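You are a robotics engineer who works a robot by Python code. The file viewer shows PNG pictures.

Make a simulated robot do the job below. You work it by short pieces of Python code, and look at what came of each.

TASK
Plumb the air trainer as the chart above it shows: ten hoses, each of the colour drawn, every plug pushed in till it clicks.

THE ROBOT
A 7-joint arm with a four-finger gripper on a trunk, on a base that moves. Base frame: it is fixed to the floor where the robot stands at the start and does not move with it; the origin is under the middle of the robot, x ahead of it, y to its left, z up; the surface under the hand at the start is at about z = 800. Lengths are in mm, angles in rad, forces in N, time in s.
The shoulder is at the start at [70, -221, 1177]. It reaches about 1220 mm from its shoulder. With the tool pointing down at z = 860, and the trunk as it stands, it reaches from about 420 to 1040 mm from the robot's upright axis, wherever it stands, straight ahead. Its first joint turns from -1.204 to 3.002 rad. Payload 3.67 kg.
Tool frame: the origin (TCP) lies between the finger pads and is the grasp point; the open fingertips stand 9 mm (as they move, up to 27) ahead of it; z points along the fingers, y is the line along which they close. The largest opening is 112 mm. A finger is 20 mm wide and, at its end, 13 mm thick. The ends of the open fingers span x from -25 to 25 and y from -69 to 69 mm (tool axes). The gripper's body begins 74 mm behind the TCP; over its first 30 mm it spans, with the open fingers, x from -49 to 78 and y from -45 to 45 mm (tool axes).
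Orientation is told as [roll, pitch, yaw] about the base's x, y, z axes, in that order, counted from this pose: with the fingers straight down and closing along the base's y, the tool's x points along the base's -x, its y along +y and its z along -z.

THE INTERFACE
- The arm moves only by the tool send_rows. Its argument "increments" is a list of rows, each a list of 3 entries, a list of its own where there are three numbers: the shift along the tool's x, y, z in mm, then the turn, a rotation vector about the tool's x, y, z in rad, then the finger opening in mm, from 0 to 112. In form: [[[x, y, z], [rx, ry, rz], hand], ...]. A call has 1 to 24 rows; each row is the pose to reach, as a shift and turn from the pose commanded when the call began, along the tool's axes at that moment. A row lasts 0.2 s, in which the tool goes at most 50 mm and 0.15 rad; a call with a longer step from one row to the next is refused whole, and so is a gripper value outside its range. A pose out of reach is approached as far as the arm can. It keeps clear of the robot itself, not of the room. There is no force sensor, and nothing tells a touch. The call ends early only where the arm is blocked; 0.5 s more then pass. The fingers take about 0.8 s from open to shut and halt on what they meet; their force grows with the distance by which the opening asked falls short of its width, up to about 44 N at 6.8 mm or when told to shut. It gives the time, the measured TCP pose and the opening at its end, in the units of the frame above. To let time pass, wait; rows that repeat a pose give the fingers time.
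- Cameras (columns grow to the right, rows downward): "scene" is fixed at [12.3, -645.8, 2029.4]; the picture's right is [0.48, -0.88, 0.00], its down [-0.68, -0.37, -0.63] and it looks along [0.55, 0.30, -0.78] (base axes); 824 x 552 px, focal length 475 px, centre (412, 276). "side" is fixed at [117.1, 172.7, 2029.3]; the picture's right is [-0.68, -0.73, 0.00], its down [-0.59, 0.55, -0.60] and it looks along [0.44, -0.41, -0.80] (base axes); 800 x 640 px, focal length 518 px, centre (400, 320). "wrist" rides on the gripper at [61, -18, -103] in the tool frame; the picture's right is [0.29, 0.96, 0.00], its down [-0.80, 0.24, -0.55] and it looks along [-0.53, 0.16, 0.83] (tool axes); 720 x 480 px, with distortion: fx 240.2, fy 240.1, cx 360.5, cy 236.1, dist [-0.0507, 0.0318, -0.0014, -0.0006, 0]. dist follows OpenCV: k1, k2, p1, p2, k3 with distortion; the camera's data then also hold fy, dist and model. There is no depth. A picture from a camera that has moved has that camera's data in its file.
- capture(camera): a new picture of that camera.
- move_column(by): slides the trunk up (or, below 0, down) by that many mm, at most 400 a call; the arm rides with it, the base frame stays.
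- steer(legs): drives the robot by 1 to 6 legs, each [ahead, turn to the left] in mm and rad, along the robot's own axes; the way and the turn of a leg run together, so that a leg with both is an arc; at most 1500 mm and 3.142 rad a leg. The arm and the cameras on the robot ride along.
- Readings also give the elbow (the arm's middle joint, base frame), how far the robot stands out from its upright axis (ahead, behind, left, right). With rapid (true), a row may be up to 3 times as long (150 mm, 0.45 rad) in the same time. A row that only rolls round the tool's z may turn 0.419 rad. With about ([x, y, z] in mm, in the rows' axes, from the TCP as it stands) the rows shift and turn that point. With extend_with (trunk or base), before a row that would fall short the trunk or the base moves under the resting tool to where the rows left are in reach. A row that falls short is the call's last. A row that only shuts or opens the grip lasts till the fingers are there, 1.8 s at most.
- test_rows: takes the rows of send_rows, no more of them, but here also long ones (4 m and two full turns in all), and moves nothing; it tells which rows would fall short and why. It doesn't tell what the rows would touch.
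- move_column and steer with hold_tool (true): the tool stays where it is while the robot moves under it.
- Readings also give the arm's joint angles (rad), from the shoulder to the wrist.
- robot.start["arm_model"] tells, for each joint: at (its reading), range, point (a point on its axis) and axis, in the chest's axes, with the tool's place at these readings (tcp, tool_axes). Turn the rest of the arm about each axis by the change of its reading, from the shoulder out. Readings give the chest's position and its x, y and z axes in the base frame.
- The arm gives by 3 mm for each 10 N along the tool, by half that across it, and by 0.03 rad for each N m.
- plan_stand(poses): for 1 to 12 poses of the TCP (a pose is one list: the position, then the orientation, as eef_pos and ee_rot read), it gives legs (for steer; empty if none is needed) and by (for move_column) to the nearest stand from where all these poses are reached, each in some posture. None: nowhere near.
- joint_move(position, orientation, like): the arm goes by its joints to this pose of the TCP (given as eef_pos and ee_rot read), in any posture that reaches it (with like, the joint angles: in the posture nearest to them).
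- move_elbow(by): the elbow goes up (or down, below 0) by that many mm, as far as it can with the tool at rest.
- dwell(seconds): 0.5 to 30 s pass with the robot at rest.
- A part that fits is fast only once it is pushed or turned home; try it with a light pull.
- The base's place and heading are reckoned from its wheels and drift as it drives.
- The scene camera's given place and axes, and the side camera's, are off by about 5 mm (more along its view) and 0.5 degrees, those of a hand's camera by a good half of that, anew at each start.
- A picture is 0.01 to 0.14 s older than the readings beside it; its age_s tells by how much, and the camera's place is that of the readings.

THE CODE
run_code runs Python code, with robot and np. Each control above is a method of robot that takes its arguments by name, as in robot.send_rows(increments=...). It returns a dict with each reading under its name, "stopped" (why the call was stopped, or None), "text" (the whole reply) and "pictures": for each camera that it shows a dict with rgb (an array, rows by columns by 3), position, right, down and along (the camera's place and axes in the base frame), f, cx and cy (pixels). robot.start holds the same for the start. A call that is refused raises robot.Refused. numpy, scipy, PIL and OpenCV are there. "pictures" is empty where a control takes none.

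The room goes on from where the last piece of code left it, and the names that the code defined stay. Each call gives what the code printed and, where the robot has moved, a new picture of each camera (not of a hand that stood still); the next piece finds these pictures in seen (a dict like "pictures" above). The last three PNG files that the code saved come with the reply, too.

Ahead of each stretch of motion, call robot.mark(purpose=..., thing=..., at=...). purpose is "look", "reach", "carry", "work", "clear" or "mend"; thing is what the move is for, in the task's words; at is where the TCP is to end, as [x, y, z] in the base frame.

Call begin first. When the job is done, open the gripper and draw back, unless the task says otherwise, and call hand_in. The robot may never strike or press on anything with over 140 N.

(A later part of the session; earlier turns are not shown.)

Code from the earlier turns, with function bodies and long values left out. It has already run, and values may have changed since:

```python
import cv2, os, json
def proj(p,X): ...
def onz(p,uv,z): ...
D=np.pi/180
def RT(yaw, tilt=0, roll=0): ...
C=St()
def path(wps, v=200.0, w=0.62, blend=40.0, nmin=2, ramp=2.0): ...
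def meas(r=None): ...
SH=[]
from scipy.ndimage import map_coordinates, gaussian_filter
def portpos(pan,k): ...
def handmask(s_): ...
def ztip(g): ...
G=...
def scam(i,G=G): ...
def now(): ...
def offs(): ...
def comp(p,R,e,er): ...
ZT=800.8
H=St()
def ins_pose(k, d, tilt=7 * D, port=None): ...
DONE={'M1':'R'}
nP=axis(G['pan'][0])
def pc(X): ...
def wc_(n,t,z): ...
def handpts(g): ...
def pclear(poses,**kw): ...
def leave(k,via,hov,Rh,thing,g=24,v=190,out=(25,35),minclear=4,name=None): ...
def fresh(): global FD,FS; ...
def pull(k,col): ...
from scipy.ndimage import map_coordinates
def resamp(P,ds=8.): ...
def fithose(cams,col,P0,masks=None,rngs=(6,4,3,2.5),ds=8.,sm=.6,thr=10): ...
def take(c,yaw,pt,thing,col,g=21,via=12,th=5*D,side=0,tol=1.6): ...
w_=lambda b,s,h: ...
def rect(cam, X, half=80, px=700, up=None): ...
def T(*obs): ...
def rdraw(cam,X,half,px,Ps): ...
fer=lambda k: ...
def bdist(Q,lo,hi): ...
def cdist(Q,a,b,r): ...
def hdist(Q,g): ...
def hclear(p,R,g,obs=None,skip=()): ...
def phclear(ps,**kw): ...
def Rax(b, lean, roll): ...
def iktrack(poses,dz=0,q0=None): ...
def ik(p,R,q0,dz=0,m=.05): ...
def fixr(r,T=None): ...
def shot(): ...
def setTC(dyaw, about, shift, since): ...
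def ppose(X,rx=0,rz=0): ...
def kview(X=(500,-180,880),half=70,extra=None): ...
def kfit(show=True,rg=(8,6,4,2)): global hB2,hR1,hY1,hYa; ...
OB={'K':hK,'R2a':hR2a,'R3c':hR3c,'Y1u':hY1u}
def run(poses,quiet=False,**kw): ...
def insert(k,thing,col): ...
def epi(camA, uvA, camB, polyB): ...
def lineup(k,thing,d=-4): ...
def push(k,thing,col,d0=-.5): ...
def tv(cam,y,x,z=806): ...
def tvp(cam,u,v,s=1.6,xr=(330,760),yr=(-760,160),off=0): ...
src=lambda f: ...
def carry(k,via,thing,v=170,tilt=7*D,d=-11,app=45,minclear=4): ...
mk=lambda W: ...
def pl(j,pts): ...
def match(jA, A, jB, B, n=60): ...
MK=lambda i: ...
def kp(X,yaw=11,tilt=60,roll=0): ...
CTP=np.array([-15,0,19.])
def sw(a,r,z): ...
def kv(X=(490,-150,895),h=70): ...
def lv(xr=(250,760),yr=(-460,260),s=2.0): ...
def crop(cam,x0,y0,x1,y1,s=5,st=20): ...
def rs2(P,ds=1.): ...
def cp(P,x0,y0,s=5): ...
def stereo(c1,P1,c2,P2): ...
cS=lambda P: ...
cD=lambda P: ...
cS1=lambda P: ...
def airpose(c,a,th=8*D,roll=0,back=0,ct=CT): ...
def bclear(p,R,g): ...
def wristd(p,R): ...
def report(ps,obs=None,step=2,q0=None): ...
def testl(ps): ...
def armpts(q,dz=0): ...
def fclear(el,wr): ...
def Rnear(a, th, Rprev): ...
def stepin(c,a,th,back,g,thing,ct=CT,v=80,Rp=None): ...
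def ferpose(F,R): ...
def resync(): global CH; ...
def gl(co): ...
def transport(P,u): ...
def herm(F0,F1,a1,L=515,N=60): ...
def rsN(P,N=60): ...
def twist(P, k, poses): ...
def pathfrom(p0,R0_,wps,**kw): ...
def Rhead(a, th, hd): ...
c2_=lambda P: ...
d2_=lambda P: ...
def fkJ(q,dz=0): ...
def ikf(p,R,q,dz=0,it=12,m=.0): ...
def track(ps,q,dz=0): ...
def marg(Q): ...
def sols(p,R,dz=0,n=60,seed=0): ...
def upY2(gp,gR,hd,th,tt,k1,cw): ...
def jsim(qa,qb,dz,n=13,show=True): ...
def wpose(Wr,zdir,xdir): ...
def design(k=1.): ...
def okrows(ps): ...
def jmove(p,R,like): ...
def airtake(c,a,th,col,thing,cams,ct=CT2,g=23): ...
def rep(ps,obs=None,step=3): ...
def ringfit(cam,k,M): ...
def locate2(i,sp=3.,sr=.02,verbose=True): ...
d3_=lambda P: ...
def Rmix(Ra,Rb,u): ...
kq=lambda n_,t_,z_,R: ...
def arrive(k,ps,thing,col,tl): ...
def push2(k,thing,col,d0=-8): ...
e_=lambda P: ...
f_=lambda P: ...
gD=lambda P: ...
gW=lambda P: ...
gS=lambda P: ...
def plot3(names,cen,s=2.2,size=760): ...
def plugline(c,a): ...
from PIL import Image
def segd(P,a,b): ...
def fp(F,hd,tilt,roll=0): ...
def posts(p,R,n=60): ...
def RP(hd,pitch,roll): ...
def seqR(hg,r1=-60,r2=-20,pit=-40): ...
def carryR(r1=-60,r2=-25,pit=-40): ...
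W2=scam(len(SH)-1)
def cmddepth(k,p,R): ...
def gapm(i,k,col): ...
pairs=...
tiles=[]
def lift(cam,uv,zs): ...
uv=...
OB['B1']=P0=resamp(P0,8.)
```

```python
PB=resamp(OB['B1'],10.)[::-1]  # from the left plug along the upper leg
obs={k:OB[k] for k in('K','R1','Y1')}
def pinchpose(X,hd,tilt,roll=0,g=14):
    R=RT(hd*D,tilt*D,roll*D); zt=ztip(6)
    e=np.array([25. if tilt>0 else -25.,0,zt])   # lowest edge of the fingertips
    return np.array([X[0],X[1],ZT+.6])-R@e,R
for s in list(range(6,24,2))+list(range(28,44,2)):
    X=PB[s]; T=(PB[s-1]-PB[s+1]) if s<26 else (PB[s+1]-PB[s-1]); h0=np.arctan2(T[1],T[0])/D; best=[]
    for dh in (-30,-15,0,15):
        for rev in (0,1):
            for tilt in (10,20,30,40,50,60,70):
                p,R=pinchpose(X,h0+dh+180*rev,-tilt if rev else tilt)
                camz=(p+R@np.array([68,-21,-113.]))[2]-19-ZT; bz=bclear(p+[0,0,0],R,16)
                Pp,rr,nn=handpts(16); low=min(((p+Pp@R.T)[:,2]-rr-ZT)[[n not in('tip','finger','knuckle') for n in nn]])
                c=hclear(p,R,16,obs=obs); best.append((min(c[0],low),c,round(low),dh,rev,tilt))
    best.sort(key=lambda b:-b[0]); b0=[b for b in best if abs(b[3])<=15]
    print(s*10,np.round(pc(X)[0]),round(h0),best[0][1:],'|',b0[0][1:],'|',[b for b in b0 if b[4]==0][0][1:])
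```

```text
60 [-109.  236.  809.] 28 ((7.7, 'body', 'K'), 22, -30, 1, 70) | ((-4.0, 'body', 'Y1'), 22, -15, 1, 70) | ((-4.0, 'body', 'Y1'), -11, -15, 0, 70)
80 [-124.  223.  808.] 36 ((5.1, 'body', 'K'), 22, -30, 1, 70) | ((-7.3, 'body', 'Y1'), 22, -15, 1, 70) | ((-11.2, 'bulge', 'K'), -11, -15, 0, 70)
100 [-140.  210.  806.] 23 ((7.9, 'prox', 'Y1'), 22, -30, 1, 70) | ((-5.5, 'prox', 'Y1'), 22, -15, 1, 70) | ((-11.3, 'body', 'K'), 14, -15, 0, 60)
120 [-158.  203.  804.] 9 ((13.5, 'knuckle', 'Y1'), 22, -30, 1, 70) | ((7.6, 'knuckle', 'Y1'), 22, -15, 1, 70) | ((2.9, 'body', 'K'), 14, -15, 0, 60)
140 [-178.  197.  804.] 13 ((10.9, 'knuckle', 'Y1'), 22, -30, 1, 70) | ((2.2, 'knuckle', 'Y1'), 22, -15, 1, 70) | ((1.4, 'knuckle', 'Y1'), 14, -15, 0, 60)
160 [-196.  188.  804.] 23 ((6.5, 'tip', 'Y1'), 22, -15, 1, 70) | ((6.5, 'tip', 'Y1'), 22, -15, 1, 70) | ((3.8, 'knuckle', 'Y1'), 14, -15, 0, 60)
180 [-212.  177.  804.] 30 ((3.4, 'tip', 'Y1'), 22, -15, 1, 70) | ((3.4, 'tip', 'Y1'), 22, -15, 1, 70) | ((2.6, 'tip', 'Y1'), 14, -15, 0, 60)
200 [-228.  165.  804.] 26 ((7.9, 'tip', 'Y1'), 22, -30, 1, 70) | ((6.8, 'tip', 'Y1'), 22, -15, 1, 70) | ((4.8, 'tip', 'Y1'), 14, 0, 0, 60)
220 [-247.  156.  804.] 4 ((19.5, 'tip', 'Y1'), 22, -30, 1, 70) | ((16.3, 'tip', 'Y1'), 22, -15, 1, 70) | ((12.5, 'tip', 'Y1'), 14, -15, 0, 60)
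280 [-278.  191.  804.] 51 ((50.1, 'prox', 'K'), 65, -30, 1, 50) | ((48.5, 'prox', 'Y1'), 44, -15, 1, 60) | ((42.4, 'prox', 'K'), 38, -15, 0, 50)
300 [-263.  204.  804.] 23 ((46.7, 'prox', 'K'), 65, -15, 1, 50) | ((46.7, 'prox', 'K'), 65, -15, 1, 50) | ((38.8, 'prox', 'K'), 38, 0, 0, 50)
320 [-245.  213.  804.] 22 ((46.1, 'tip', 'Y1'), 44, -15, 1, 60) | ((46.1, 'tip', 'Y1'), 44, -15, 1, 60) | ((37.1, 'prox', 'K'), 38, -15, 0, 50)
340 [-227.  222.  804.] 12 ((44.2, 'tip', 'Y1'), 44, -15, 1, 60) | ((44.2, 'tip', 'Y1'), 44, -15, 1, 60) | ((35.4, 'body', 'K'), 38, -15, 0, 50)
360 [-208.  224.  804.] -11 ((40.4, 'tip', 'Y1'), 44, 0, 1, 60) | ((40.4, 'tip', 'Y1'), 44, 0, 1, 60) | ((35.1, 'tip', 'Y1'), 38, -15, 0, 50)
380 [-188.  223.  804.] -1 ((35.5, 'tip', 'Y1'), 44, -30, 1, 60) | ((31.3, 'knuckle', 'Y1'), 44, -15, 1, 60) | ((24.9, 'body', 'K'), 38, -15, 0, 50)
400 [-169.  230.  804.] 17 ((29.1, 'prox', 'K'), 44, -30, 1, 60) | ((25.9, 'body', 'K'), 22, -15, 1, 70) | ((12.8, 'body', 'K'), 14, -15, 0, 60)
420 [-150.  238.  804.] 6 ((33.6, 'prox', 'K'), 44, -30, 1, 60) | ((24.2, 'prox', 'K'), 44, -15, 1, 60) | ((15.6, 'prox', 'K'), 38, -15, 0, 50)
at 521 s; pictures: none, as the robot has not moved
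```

```python
PB1=resamp(OB['B1'],5.)
for s in (26,28,30,32):
    X=PB1[s]; T=PB1[s-2]-PB1[s+2]; h0=np.arctan2(T[1],T[0])/D
    print(s*5,np.round(pc(X)[0]),round(h0),[(tilt,hd,hclear(*pinchpose(X,hd,tilt),20,obs=obs)[0]) for tilt in(25,32,40) for hd in(-15,-5)])
X=PB1[29]; pP,RPn=pinchpose(X,-8,36); hP=pP-RPn[:,2]*60
p_,R_=comp(*ins_pose('1P',H.home,H.tilt),H.e,H.er)
viaP=[(wc_(-150,300,1135),RT(-8*D,9*D)),(wc_(-275,315,1040),RT(-8*D,18*D)),(wc_(-290,262,925),RT(-8*D,32*D))]
ps=pathfrom(p_,R_,[(p_-nP*25+[0,0,35],R_,27)]+[(a,b,22) for a,b in viaP]+[(hP,RPn,20)],v=190)+pathfrom(hP,RPn,[(pP,RPn,20)],v=80)
Q=rep(ps[2:],obs={k:OB[k] for k in OB if k not in('B1','B1p')},step=2); okrows(ps); print(min(fclear(*armpts(q)) for q in Q))
```

```text
130 [-177.  226.  804.] 12 [(25, -15, 0.7), (25, -5, -1.6), (32, -15, 6.0), (32, -5, 3.5), (40, -15, 13.4), (40, -5, 9.3)]
140 [-186.  224.  804.] 1 [(25, -15, 3.1), (25, -5, 1.2), (32, -15, 9.0), (32, -5, 6.3), (40, -15, 16.1), (40, -5, 11.5)]
150 [-196.  223.  804.] -9 [(25, -15, 7.8), (25, -5, 6.3), (32, -15, 13.8), (32, -5, 11.1), (40, -15, 19.3), (40, -5, 13.3)]
160 [-206.  224.  804.] -12 [(25, -15, 13.5), (25, -5, 12.0), (32, -15, 18.1), (32, -5, 14.5), (40, -15, 22.8), (40, -5, 16.6)]
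[ 586.    2. 1132.] [ 1.76  0.44  1.26  1.67  1.58  1.29 -1.78] 0.0 [ 341. -411. 1461.] (49.5, 'tip', 'R1') (301.7, 'tip', 'bench')
[ 534.   34. 1111.] [ 1.77  0.41  1.23  1.79  1.49  1.27 -1.61] 0.0 [ 346. -399. 1461.] (76.4, 'tip', 'R1') (280.2, 'tip', 'bench')
[ 478.   49. 1068.] [ 1.74  0.39  1.18  1.93  1.33  1.24 -1.41] 0.0 [ 351. -389. 1450.] (87.8, 'tip', 'R1') (235.6, 'tip', 'bench')
[ 439.   47. 1017.] [ 1.7   0.36  1.1   2.03  1.12  1.24 -1.21] 0.0 [ 358. -378. 1427.] (97.8, 'tip', 'R1') (183.3, 'tip', 'bench')
[426.  19. 953.] [ 1.63  0.37  0.99  2.07  0.84  1.27 -1.05] 0.0 [ 359. -380. 1389.] (91.0, 'knuckle', 'R1') (118.2, 'tip', 'bench')
[450. -15. 906.] [ 1.58  0.39  0.92  2.03  0.66  1.25 -1.01] 0.0 [ 354. -395. 1361.] (53.7, 'knuckle', 'K') (70.0, 'tip', 'bench')
[483. -40. 885.] [ 1.56  0.42  0.89  1.96  0.6   1.2  -1.03] 0.0 [ 349. -408. 1352.] (22.5, 'knuckle', 'K') (48.9, 'tip', 'bench')
[493. -41. 872.] [ 1.55  0.41  0.89  1.93  0.59  1.17 -1.03] 0.0 [ 350. -405. 1344.] (21.4, 'knuckle', 'K') (35.7, 'tip', 'bench')
[509. -43. 851.] [ 1.52  0.4   0.88  1.87  0.57  1.14 -1.04] 0.0 [ 351. -400. 1331.] (13.3, 'prox', 'K') (14.2, 'tip', 'bench')
[518. -45. 837.] [ 1.5   0.39  0.88  1.83  0.57  1.11 -1.05] 0.0 [ 351. -396. 1322.] (12.1, 'prox', 'K') (0.3, 'tip', 'bench')
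rows 20 margin 0.44 max step 0.14 panel (42.4, 'tip', 'plug1P', 0) hose (12.1, 'prox', 'K', 18) bench (0.3, 'tip', 'bench')
every row is in reach
(55, 'B2')
at 521 s; pictures: scene, wrist, side
```

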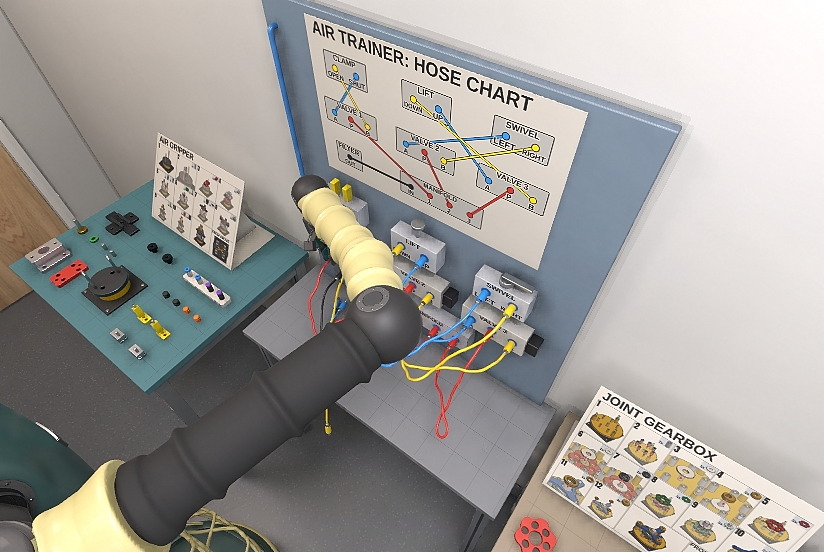

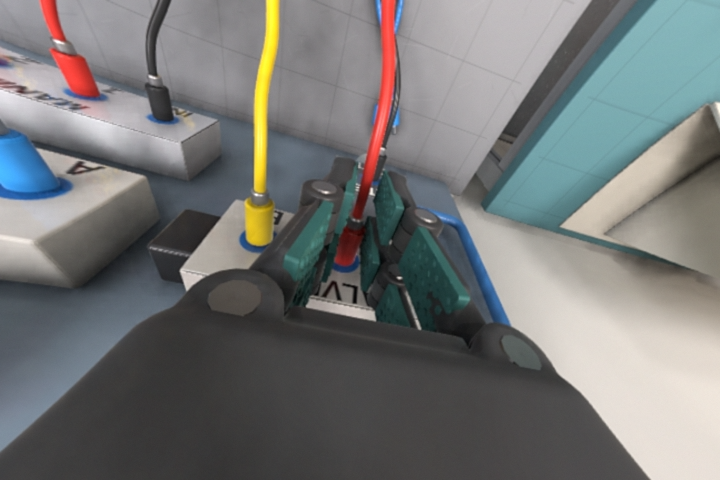

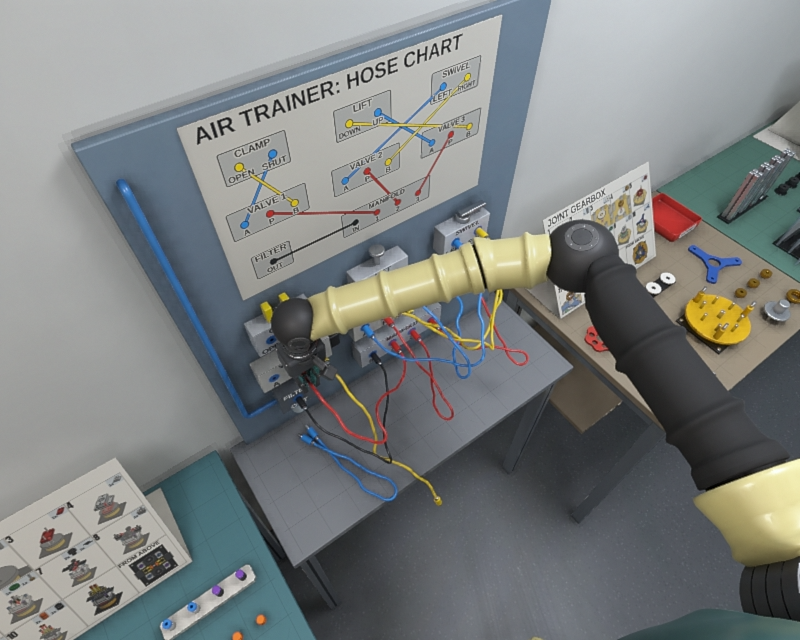

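```python
X=PB1[30]; pP,RPn=pinchpose(X,-12,40); hP=pP-RPn[:,2]*55
viaP=[(wc_(-150,295,1135),RT(-8*D,9*D)),(wc_(-280,305,1035),RT(-9*D,20*D)),(wc_(-292,262,915),RT(-11*D,35*D))]
leave('1P',viaP,hP,RPn,'blue hose lying on the bench',g=20,name='red hose plug in valve 1 port P')
fresh(); W3=scam(len(SH)-1); print(offs())
Image.fromarray(crop(FS,260,230,440,450,s=4)).save('a.png')
Image.fromarray(crop(FD,270,330,470,540,s=4)).save('b.png')
```

```text
16 clearance (62.6, 'tip', 'plug1B', 0)
t 525.4 pos [477.25 -37.67 879.5 ] err [ 0.84 -1.23  0.22] rot err deg [-0.08  0.03  0.24] gap 20.4 stopped None q [1.525, 0.382, 0.88, 1.951, 0.534, 1.29, -0.923] elbow [ 355. -393. 1342.]
(array([ 1.97, -2.02,  0.09]), array([-0.,  0.,  0.]))
at 525 s; pictures: scene, wrist, side, a.png, b.png
```

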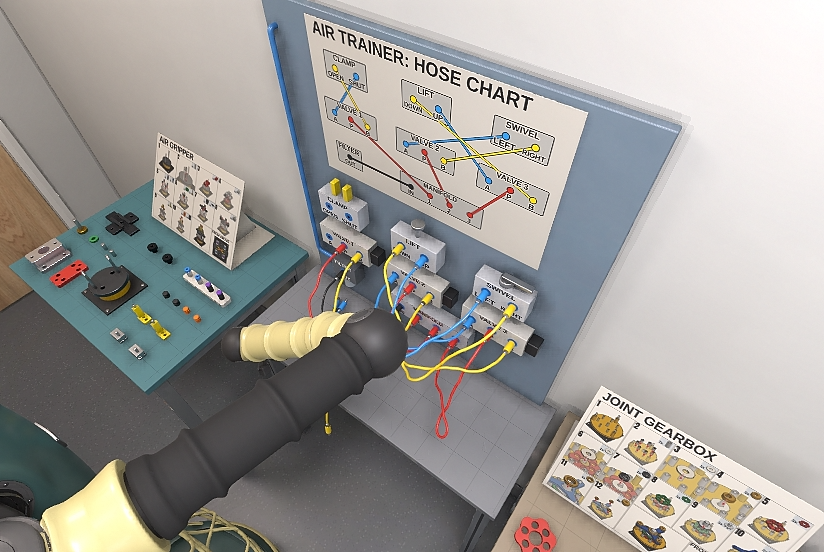

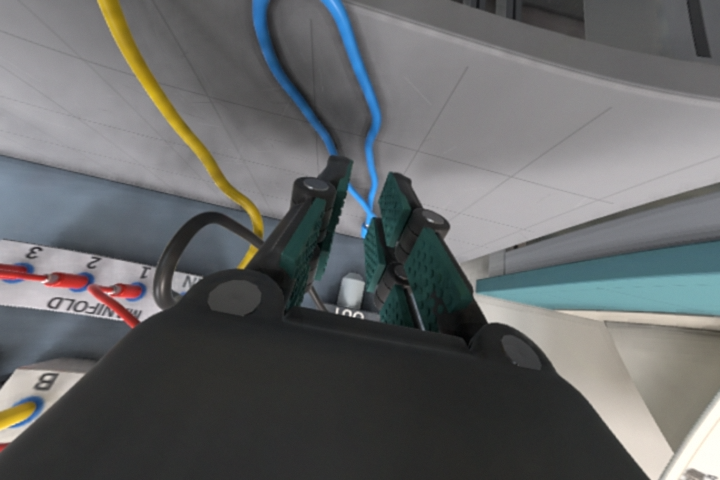

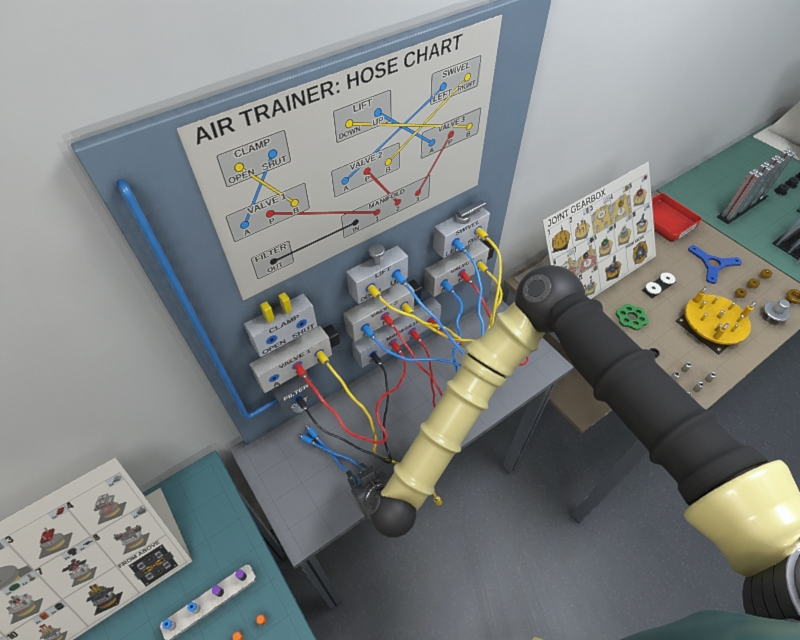

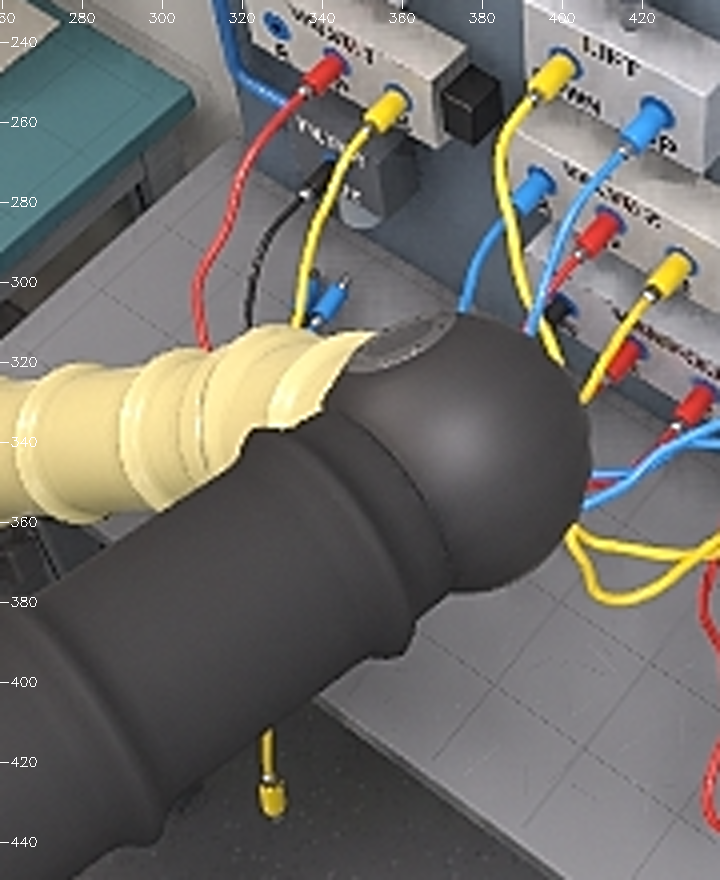

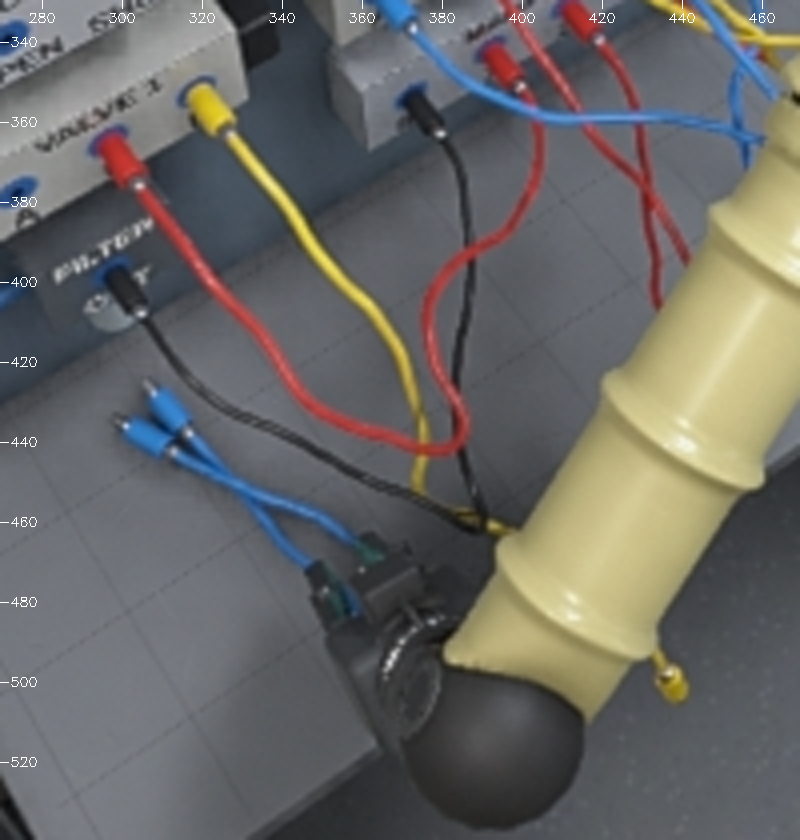

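```python
iW3=len(SH)-1
PBf=fithose([W3,W2,FD],'B',OB['B1'],masks=[handmask(SH[iW3]),handmask(SH[[i for i,s in enumerate(SH) if abs(s['last']['time']-509)<.6][0]]),None],rngs=(4,3,2.5))
print(np.round(pc(resamp(PBf,10.))[8:24],1).tolist())
print(pc(X))
im=crop(W3,240,0,440,260,s=4)
for q in resamp(PBf,10.):
    u=(proj(W3,q)-[240,0]+.5)*4; cv2.circle(im,tuple(u.astype(int)),2,(255,255,0),-1)
u=(proj(W3,X)-[240,0]+.5)*4; cv2.circle(im,tuple(u.astype(int)),5,(255,0,0),1)
Image.fromarray(im).save('a.png')
```

```text
hose B N 66 seen [45, 41, 37] len 513
[[-130.2, 237.5, 800.9], [-140.3, 236.4, 800.9], [-150.1, 234.1, 801.1], [-159.6, 230.7, 801.1], [-169.0, 227.1, 800.9], [-178.6, 224.1, 800.6], [-188.4, 222.0, 800.5], [-198.5, 221.5, 800.8], [-208.5, 222.1, 801.8], [-218.4, 221.9, 803.2], [-228.1, 219.7, 805.0], [-237.2, 215.7, 806.3], [-246.0, 210.8, 807.0], [-254.6, 205.7, 806.7], [-263.2, 200.5, 805.6], [-271.1, 194.5, 803.9]]
[[-196.13  223.31  803.98]]
at 525 s; pictures: a.png
```

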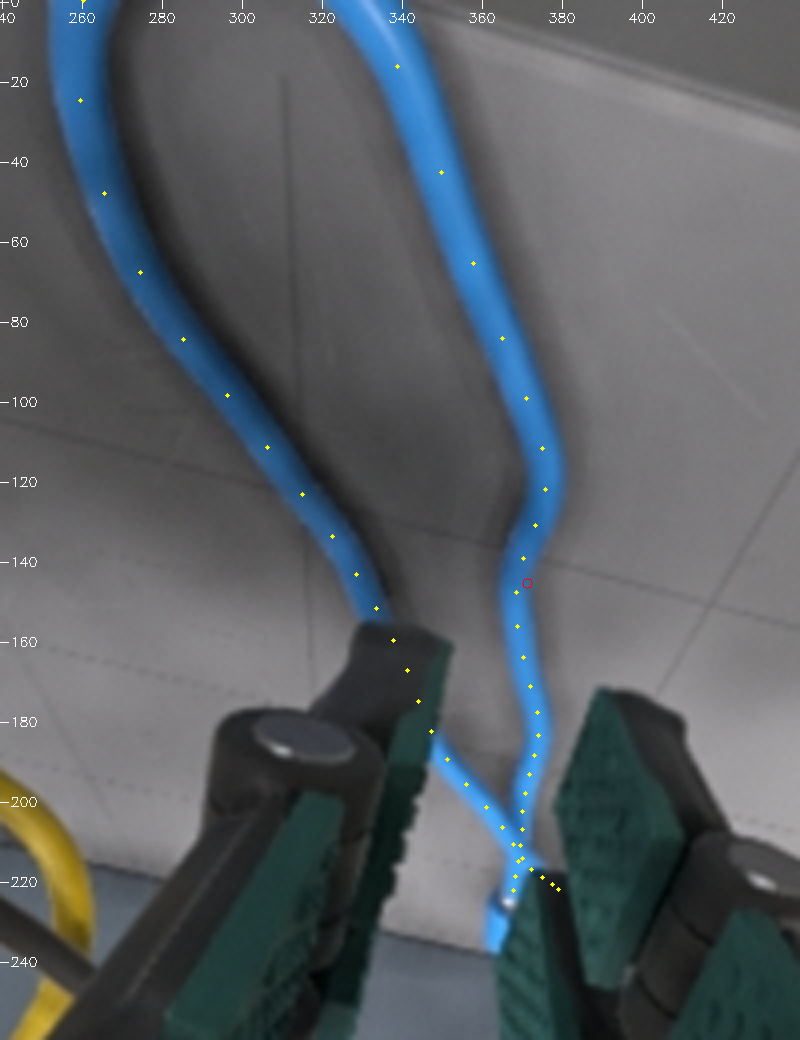

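```python
X=wc_(-199,221.7,803.8); pP,RPn=pinchpose(X,-10,40); pP=pP+[0,0,.3]
e,er=offs(); e=e*np.array([.5,.5,0]); p1,R1=comp(pP,RPn,e,er*.5)
ps=path([(p1,R1,17)],v=80)
run(ps); p,R=now(); low=(p+R@np.array([25,0,ztip(6)]))-[0,0,ZT]; print('lowest edge when shut',pc(low),p-pP)
shot(); Image.fromarray(crop(scam(len(SH)-1),280,100,440,260,s=5)).save('a.png')
```

```text
t 526.7 pos [506.68 -44.45 837.3 ] err [-0.29 -0.54 -0.15] rot err deg [-0.29  0.    0.1 ] gap 18.1 stopped None q [1.487, 0.37, 0.859, 1.848, 0.496, 1.199, -0.955] elbow [ 352. -386. 1317.]
lowest edge when shut [[-200.6   222.63    0.35]] [-1.45  1.26 -0.55]
at 527 s; pictures: scene, wrist, side, a.png
```

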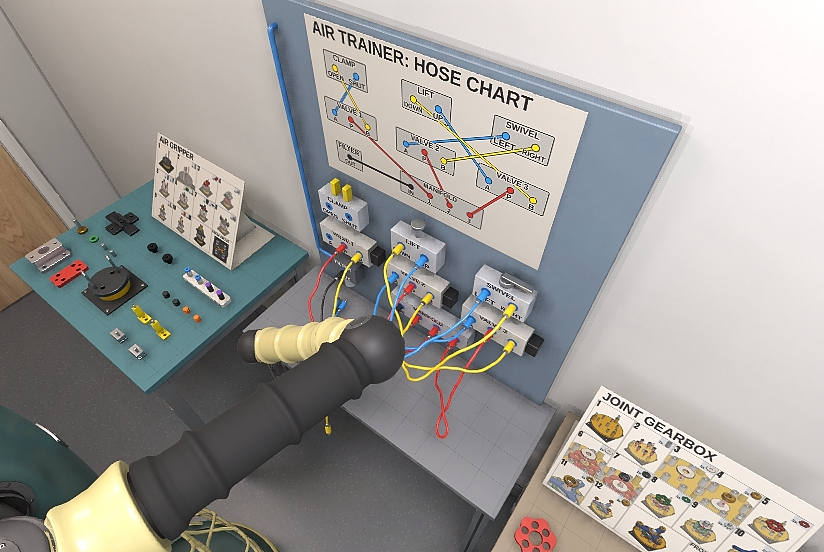

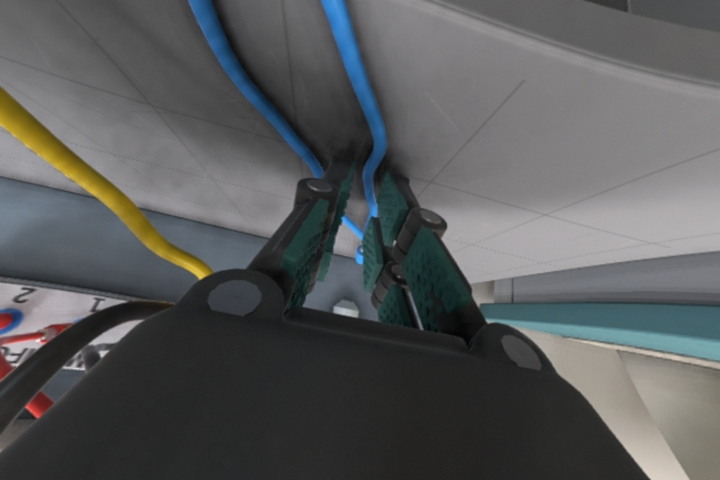

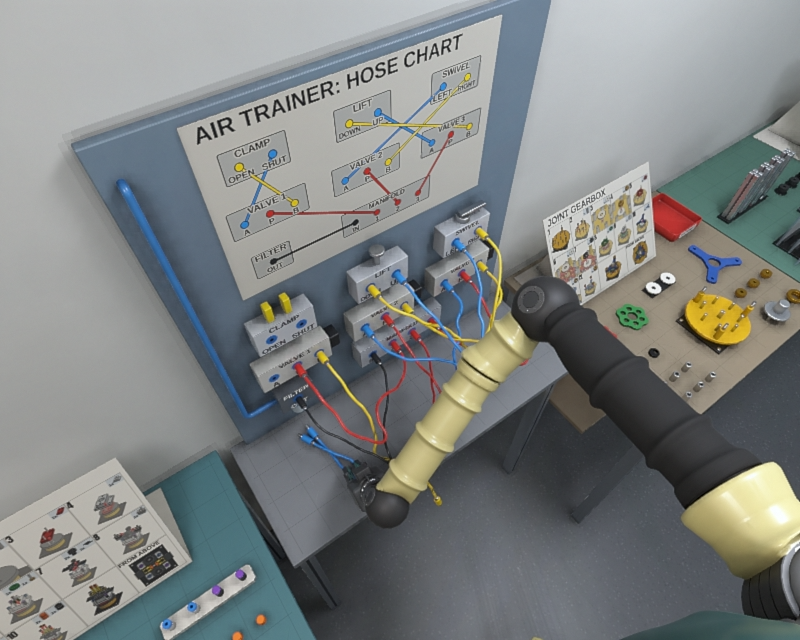

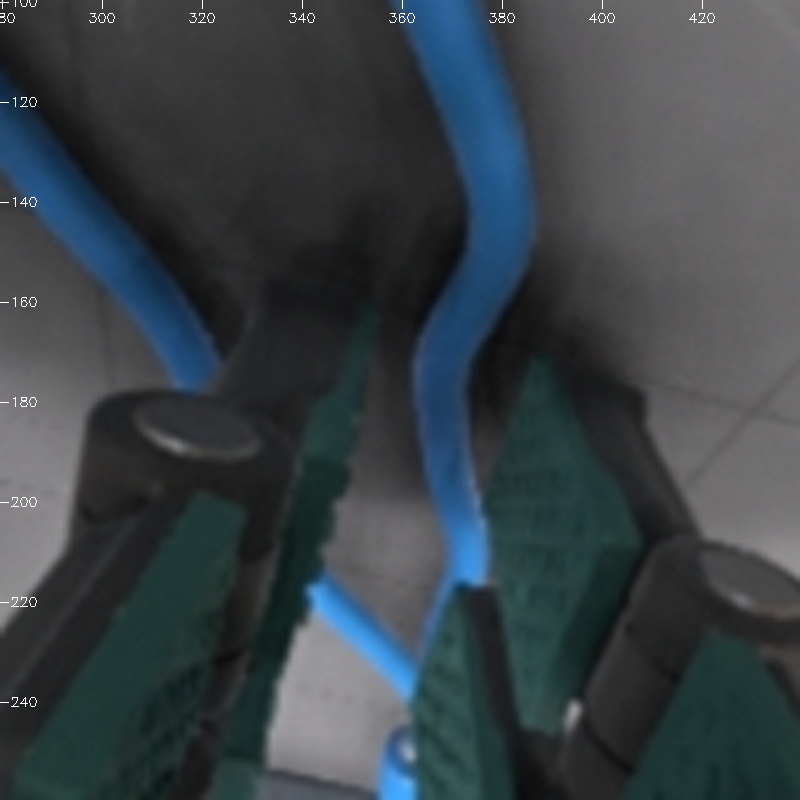

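```python
run([(C.p,C.R,9),(C.p,C.R,1)]); gap=C.last['finger_gap']; shot()
assert 2<gap<7
EP=np.array([23.,0,ztip(6)-2])
def pp(F,hd,tilt): R=RT(hd*D,tilt*D); return (wc_(*F)-R@EP,R,1)
ps=path([pp((-212,236,812),-10,40),pp((-236,315,835),-8,38),pp((-232,368,880),-4,30)],v=130)
print(pclear(ps),phclear(ps,obs=obs)); assert okrows(ps)
robot.mark(purpose='carry',thing='blue hose: draw it out from under the filter',at=ps[-1][0].tolist())
run(ps); shot(); fresh()
Image.fromarray(crop(FD,230,380,430,570,s=4)).save('b.png')
```

```text
t 527.7 pos [506.29 -46.05 838.  ] err [-0.68 -2.14  0.55] rot err deg [-0.22  0.16 -0.03] gap 4.7 stopped None q [1.487, 0.372, 0.857, 1.85, 0.496, 1.197, -0.956] elbow [ 351. -388. 1316.]
(166.6, 'tip', 'plugOUT', 0) (24.4, 'body', 'K', 0)
every row is in reach
t 529.8 pos [498.69 102.42 912.6 ] err [-1.1  -1.91  0.59] rot err deg [-0.01 -0.08 -0.01] gap 4.7 stopped None q [1.559, 0.201, 1.009, 1.789, 0.85, 1.166, -1.171] elbow [ 374. -296. 1357.]
at 530 s; pictures: scene, wrist, side, b.png
```

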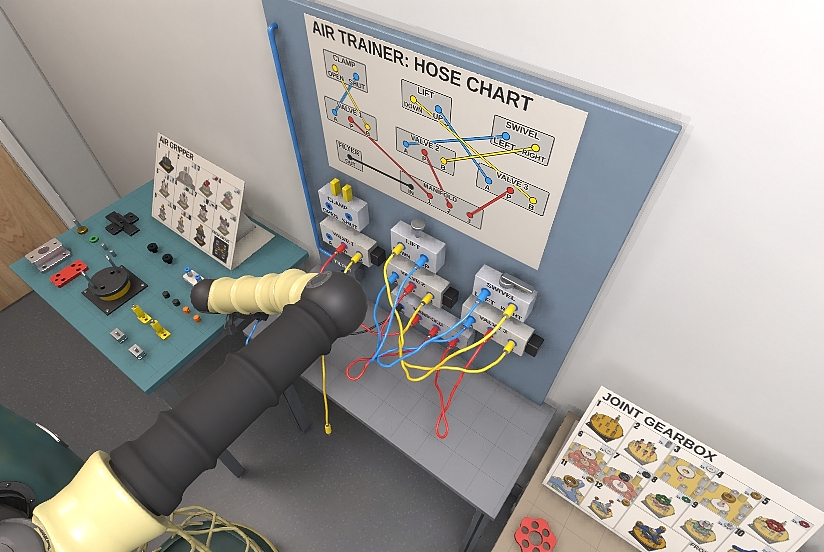

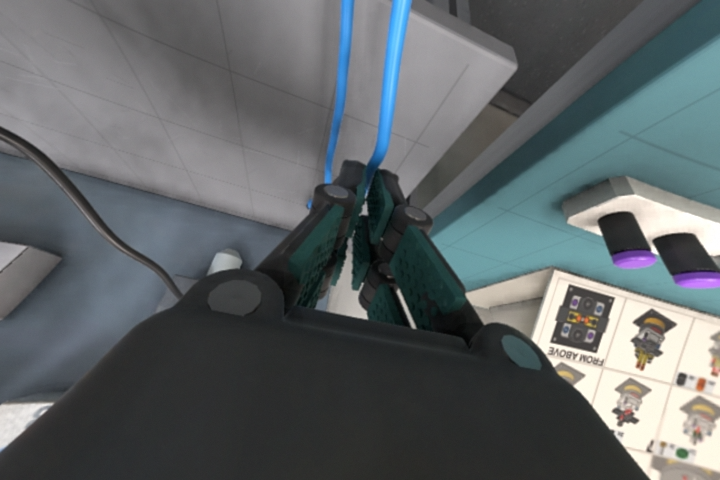

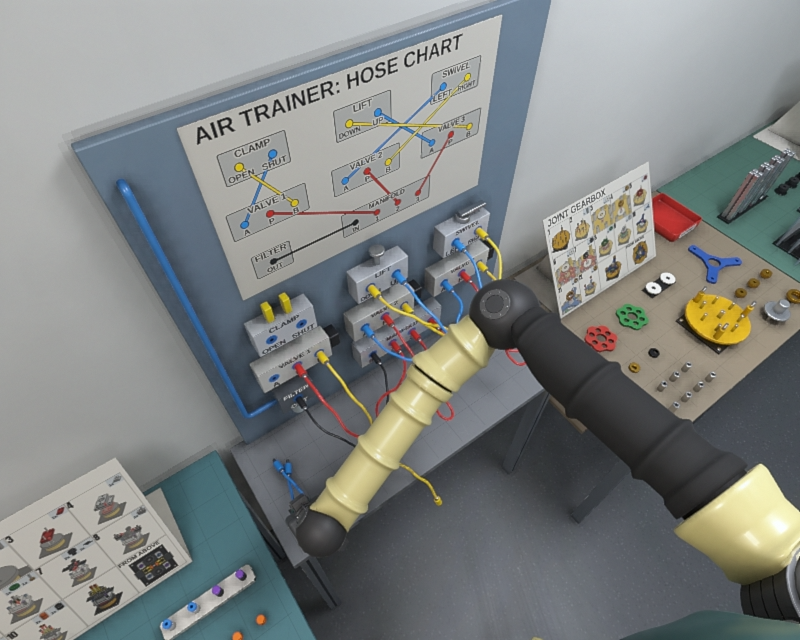

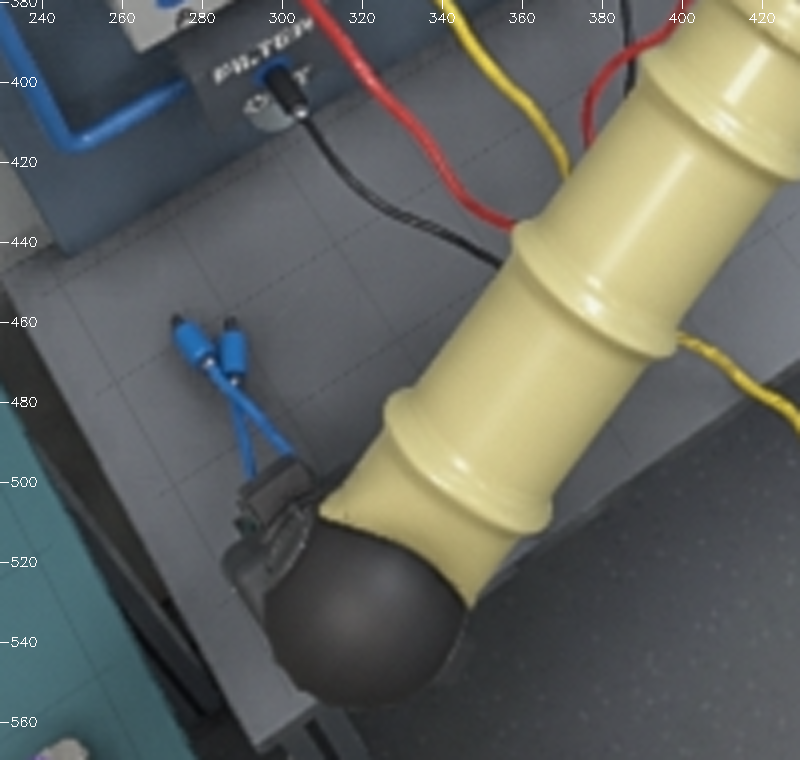

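```python
Image.fromarray(crop(FD,260,445,320,515,s=12,st=10)).save('b.png')
for nm,pts in (('left',[(176,318),(193,341),(209,362),(250,412),(290,455)]),('right',[(230,320),(233,350),(234,378),(240,425),(249,475)])):
    print(nm,[np.round(pc(onz(FD,u,z))[0]).tolist() for u,z in zip(cp(pts,230,380,4),(805,812,818,830,845))])
Image.fromarray(crop(FS,200,270,300,370,s=7)).save('a.png')
```

```text
left [[-35.0, 362.0, 805.0], [-57.0, 360.0, 812.0], [-77.0, 359.0, 818.0], [-123.0, 354.0, 830.0], [-164.0, 348.0, 845.0]]
right [[-55.0, 336.0, 805.0], [-76.0, 343.0, 812.0], [-94.0, 351.0, 818.0], [-126.0, 362.0, 830.0], [-161.0, 372.0, 845.0]]
at 530 s; pictures: b.png, a.png
```

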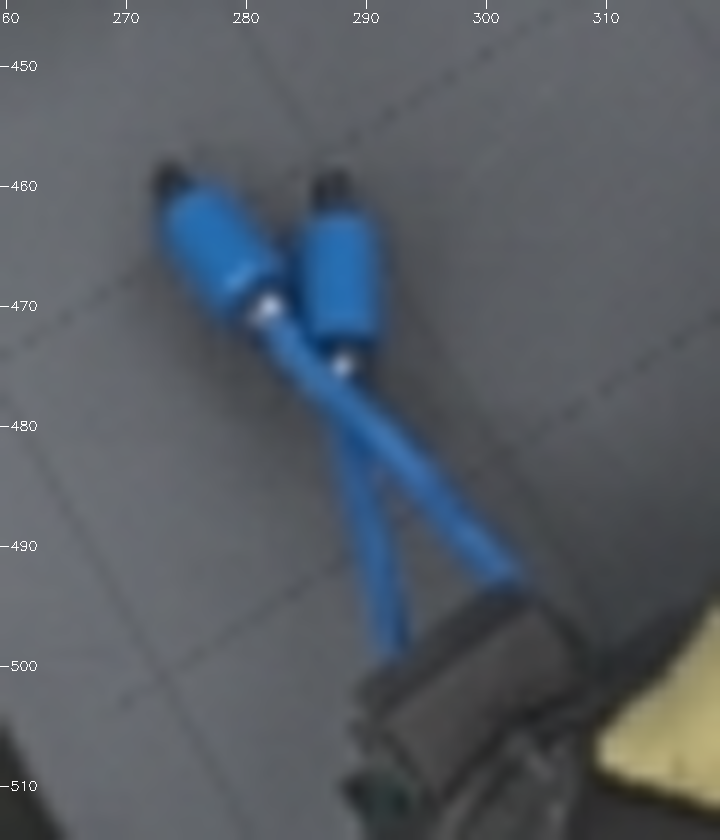

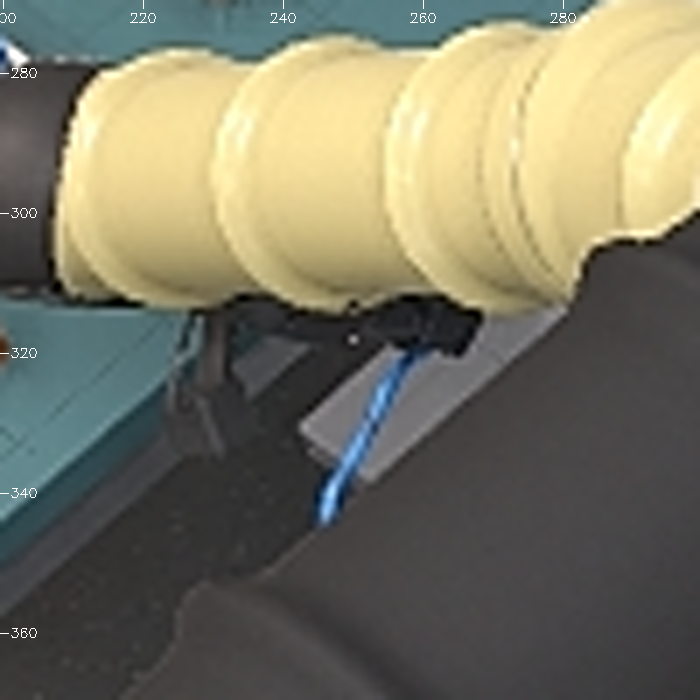

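```python
ps=path([pp((-232,368,835),-20,37),pp((-230,362,812),-33,40)],v=100,w=.45)
print(pclear(ps),phclear(ps,obs=obs),min(bclear(*q) for q in ps)); assert okrows(ps)
robot.mark(purpose='carry',thing='blue hose: lay it down with its plugs apart',at=ps[-1][0].tolist())
run(ps); shot(); fresh()
Image.fromarray(crop(FD,230,380,430,570,s=4)).save('b.png')
```

```text
(187.2, 'tip', 'plugOUT', 0) (130.7, 'body', 'R1', 0) (9.4, 'tip', 'bench')
every row is in reach
t 532.0 pos [497.21  97.02 845.  ] err [ 2.27 -0.36  0.07] rot err deg [0.07 0.03 0.09] gap 4.7 stopped None q [1.405, 0.07, 1.004, 1.606, 0.813, 1.492, -0.74] elbow [ 372. -228. 1277.]
at 532 s; pictures: scene, wrist, side, b.png
```

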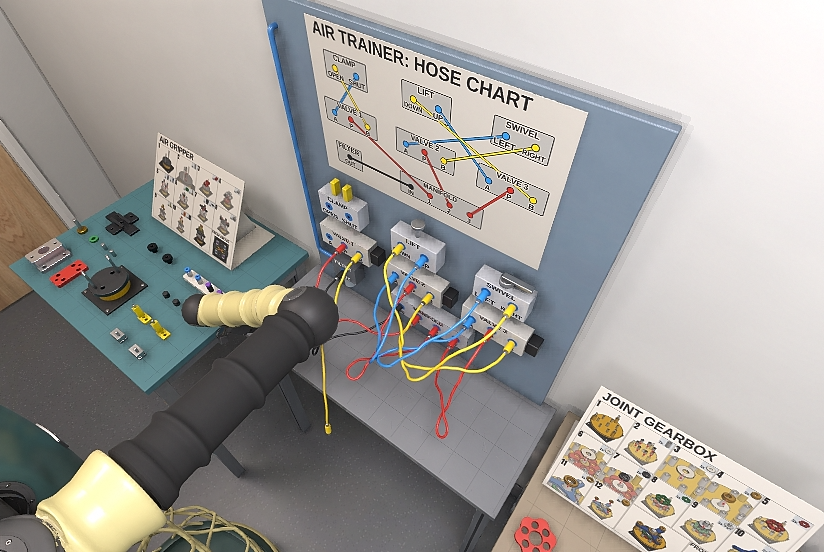

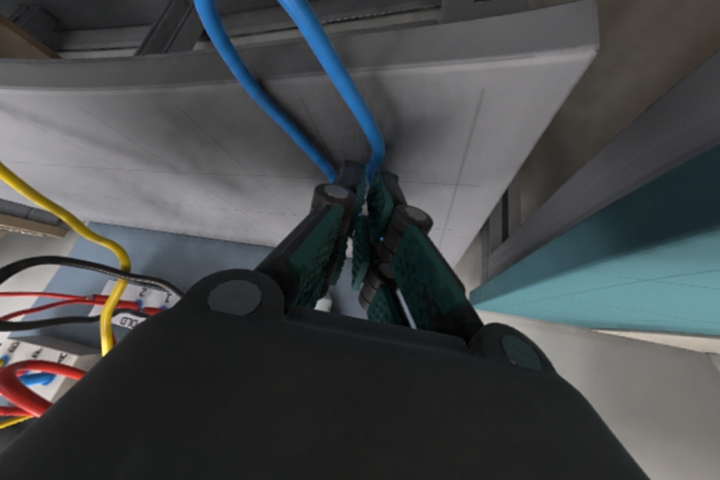

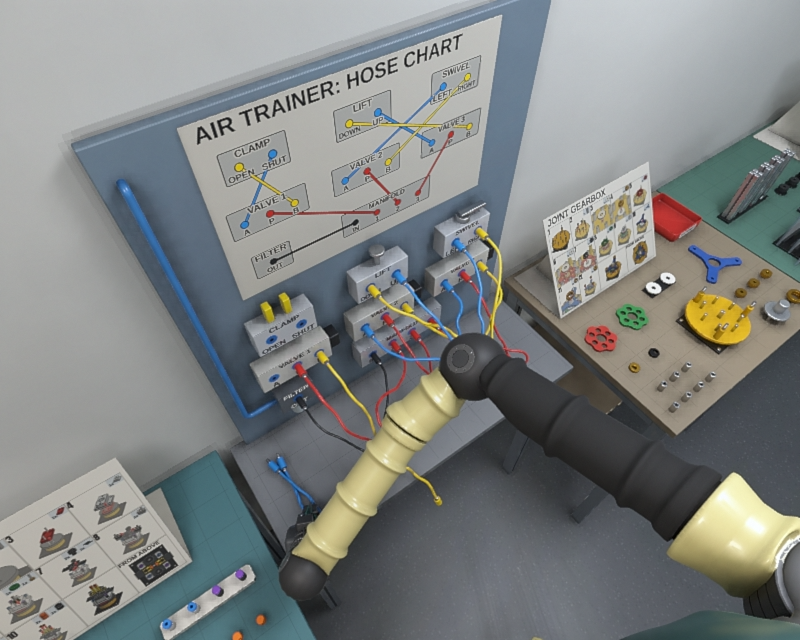

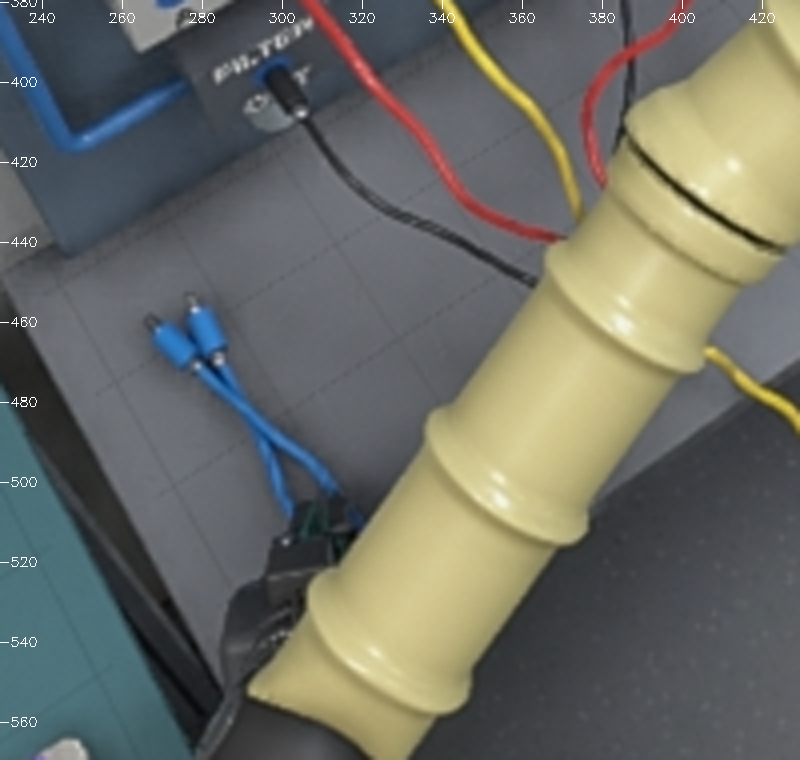

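```python
ps=path([pp((-205,372,900),-22,28),pp((-175,372,1020),-10,6)],v=130)
print(pclear(ps),phclear(ps,obs=obs),min(bclear(*q) for q in ps)); assert okrows(ps)
robot.mark(purpose='carry',thing='blue hose: lift one end clear of the other',at=ps[-1][0].tolist())
run(ps); shot(); fresh()
Image.fromarray(crop(FD,220,360,420,570,s=4)).save('b.png')
Image.fromarray(crop(FS,200,230,360,390,s=5)).save('a.png')
```

```text
(131.4, 'bulge', 'valve', 9) (112.2, 'prox', 'R1', 8) (18.8, 'tip', 'bench')
every row is in reach
t 534.5 pos [ 568.71   99.1  1045.7 ] err [-0.14  1.22 -0.26] rot err deg [0.22 0.24 0.11] gap 4.7 stopped None q [1.611, 0.272, 1.293, 1.548, 1.513, 1.29, -1.676] elbow [ 371. -326. 1390.]
at 535 s; pictures: scene, wrist, side, b.png, a.png
```

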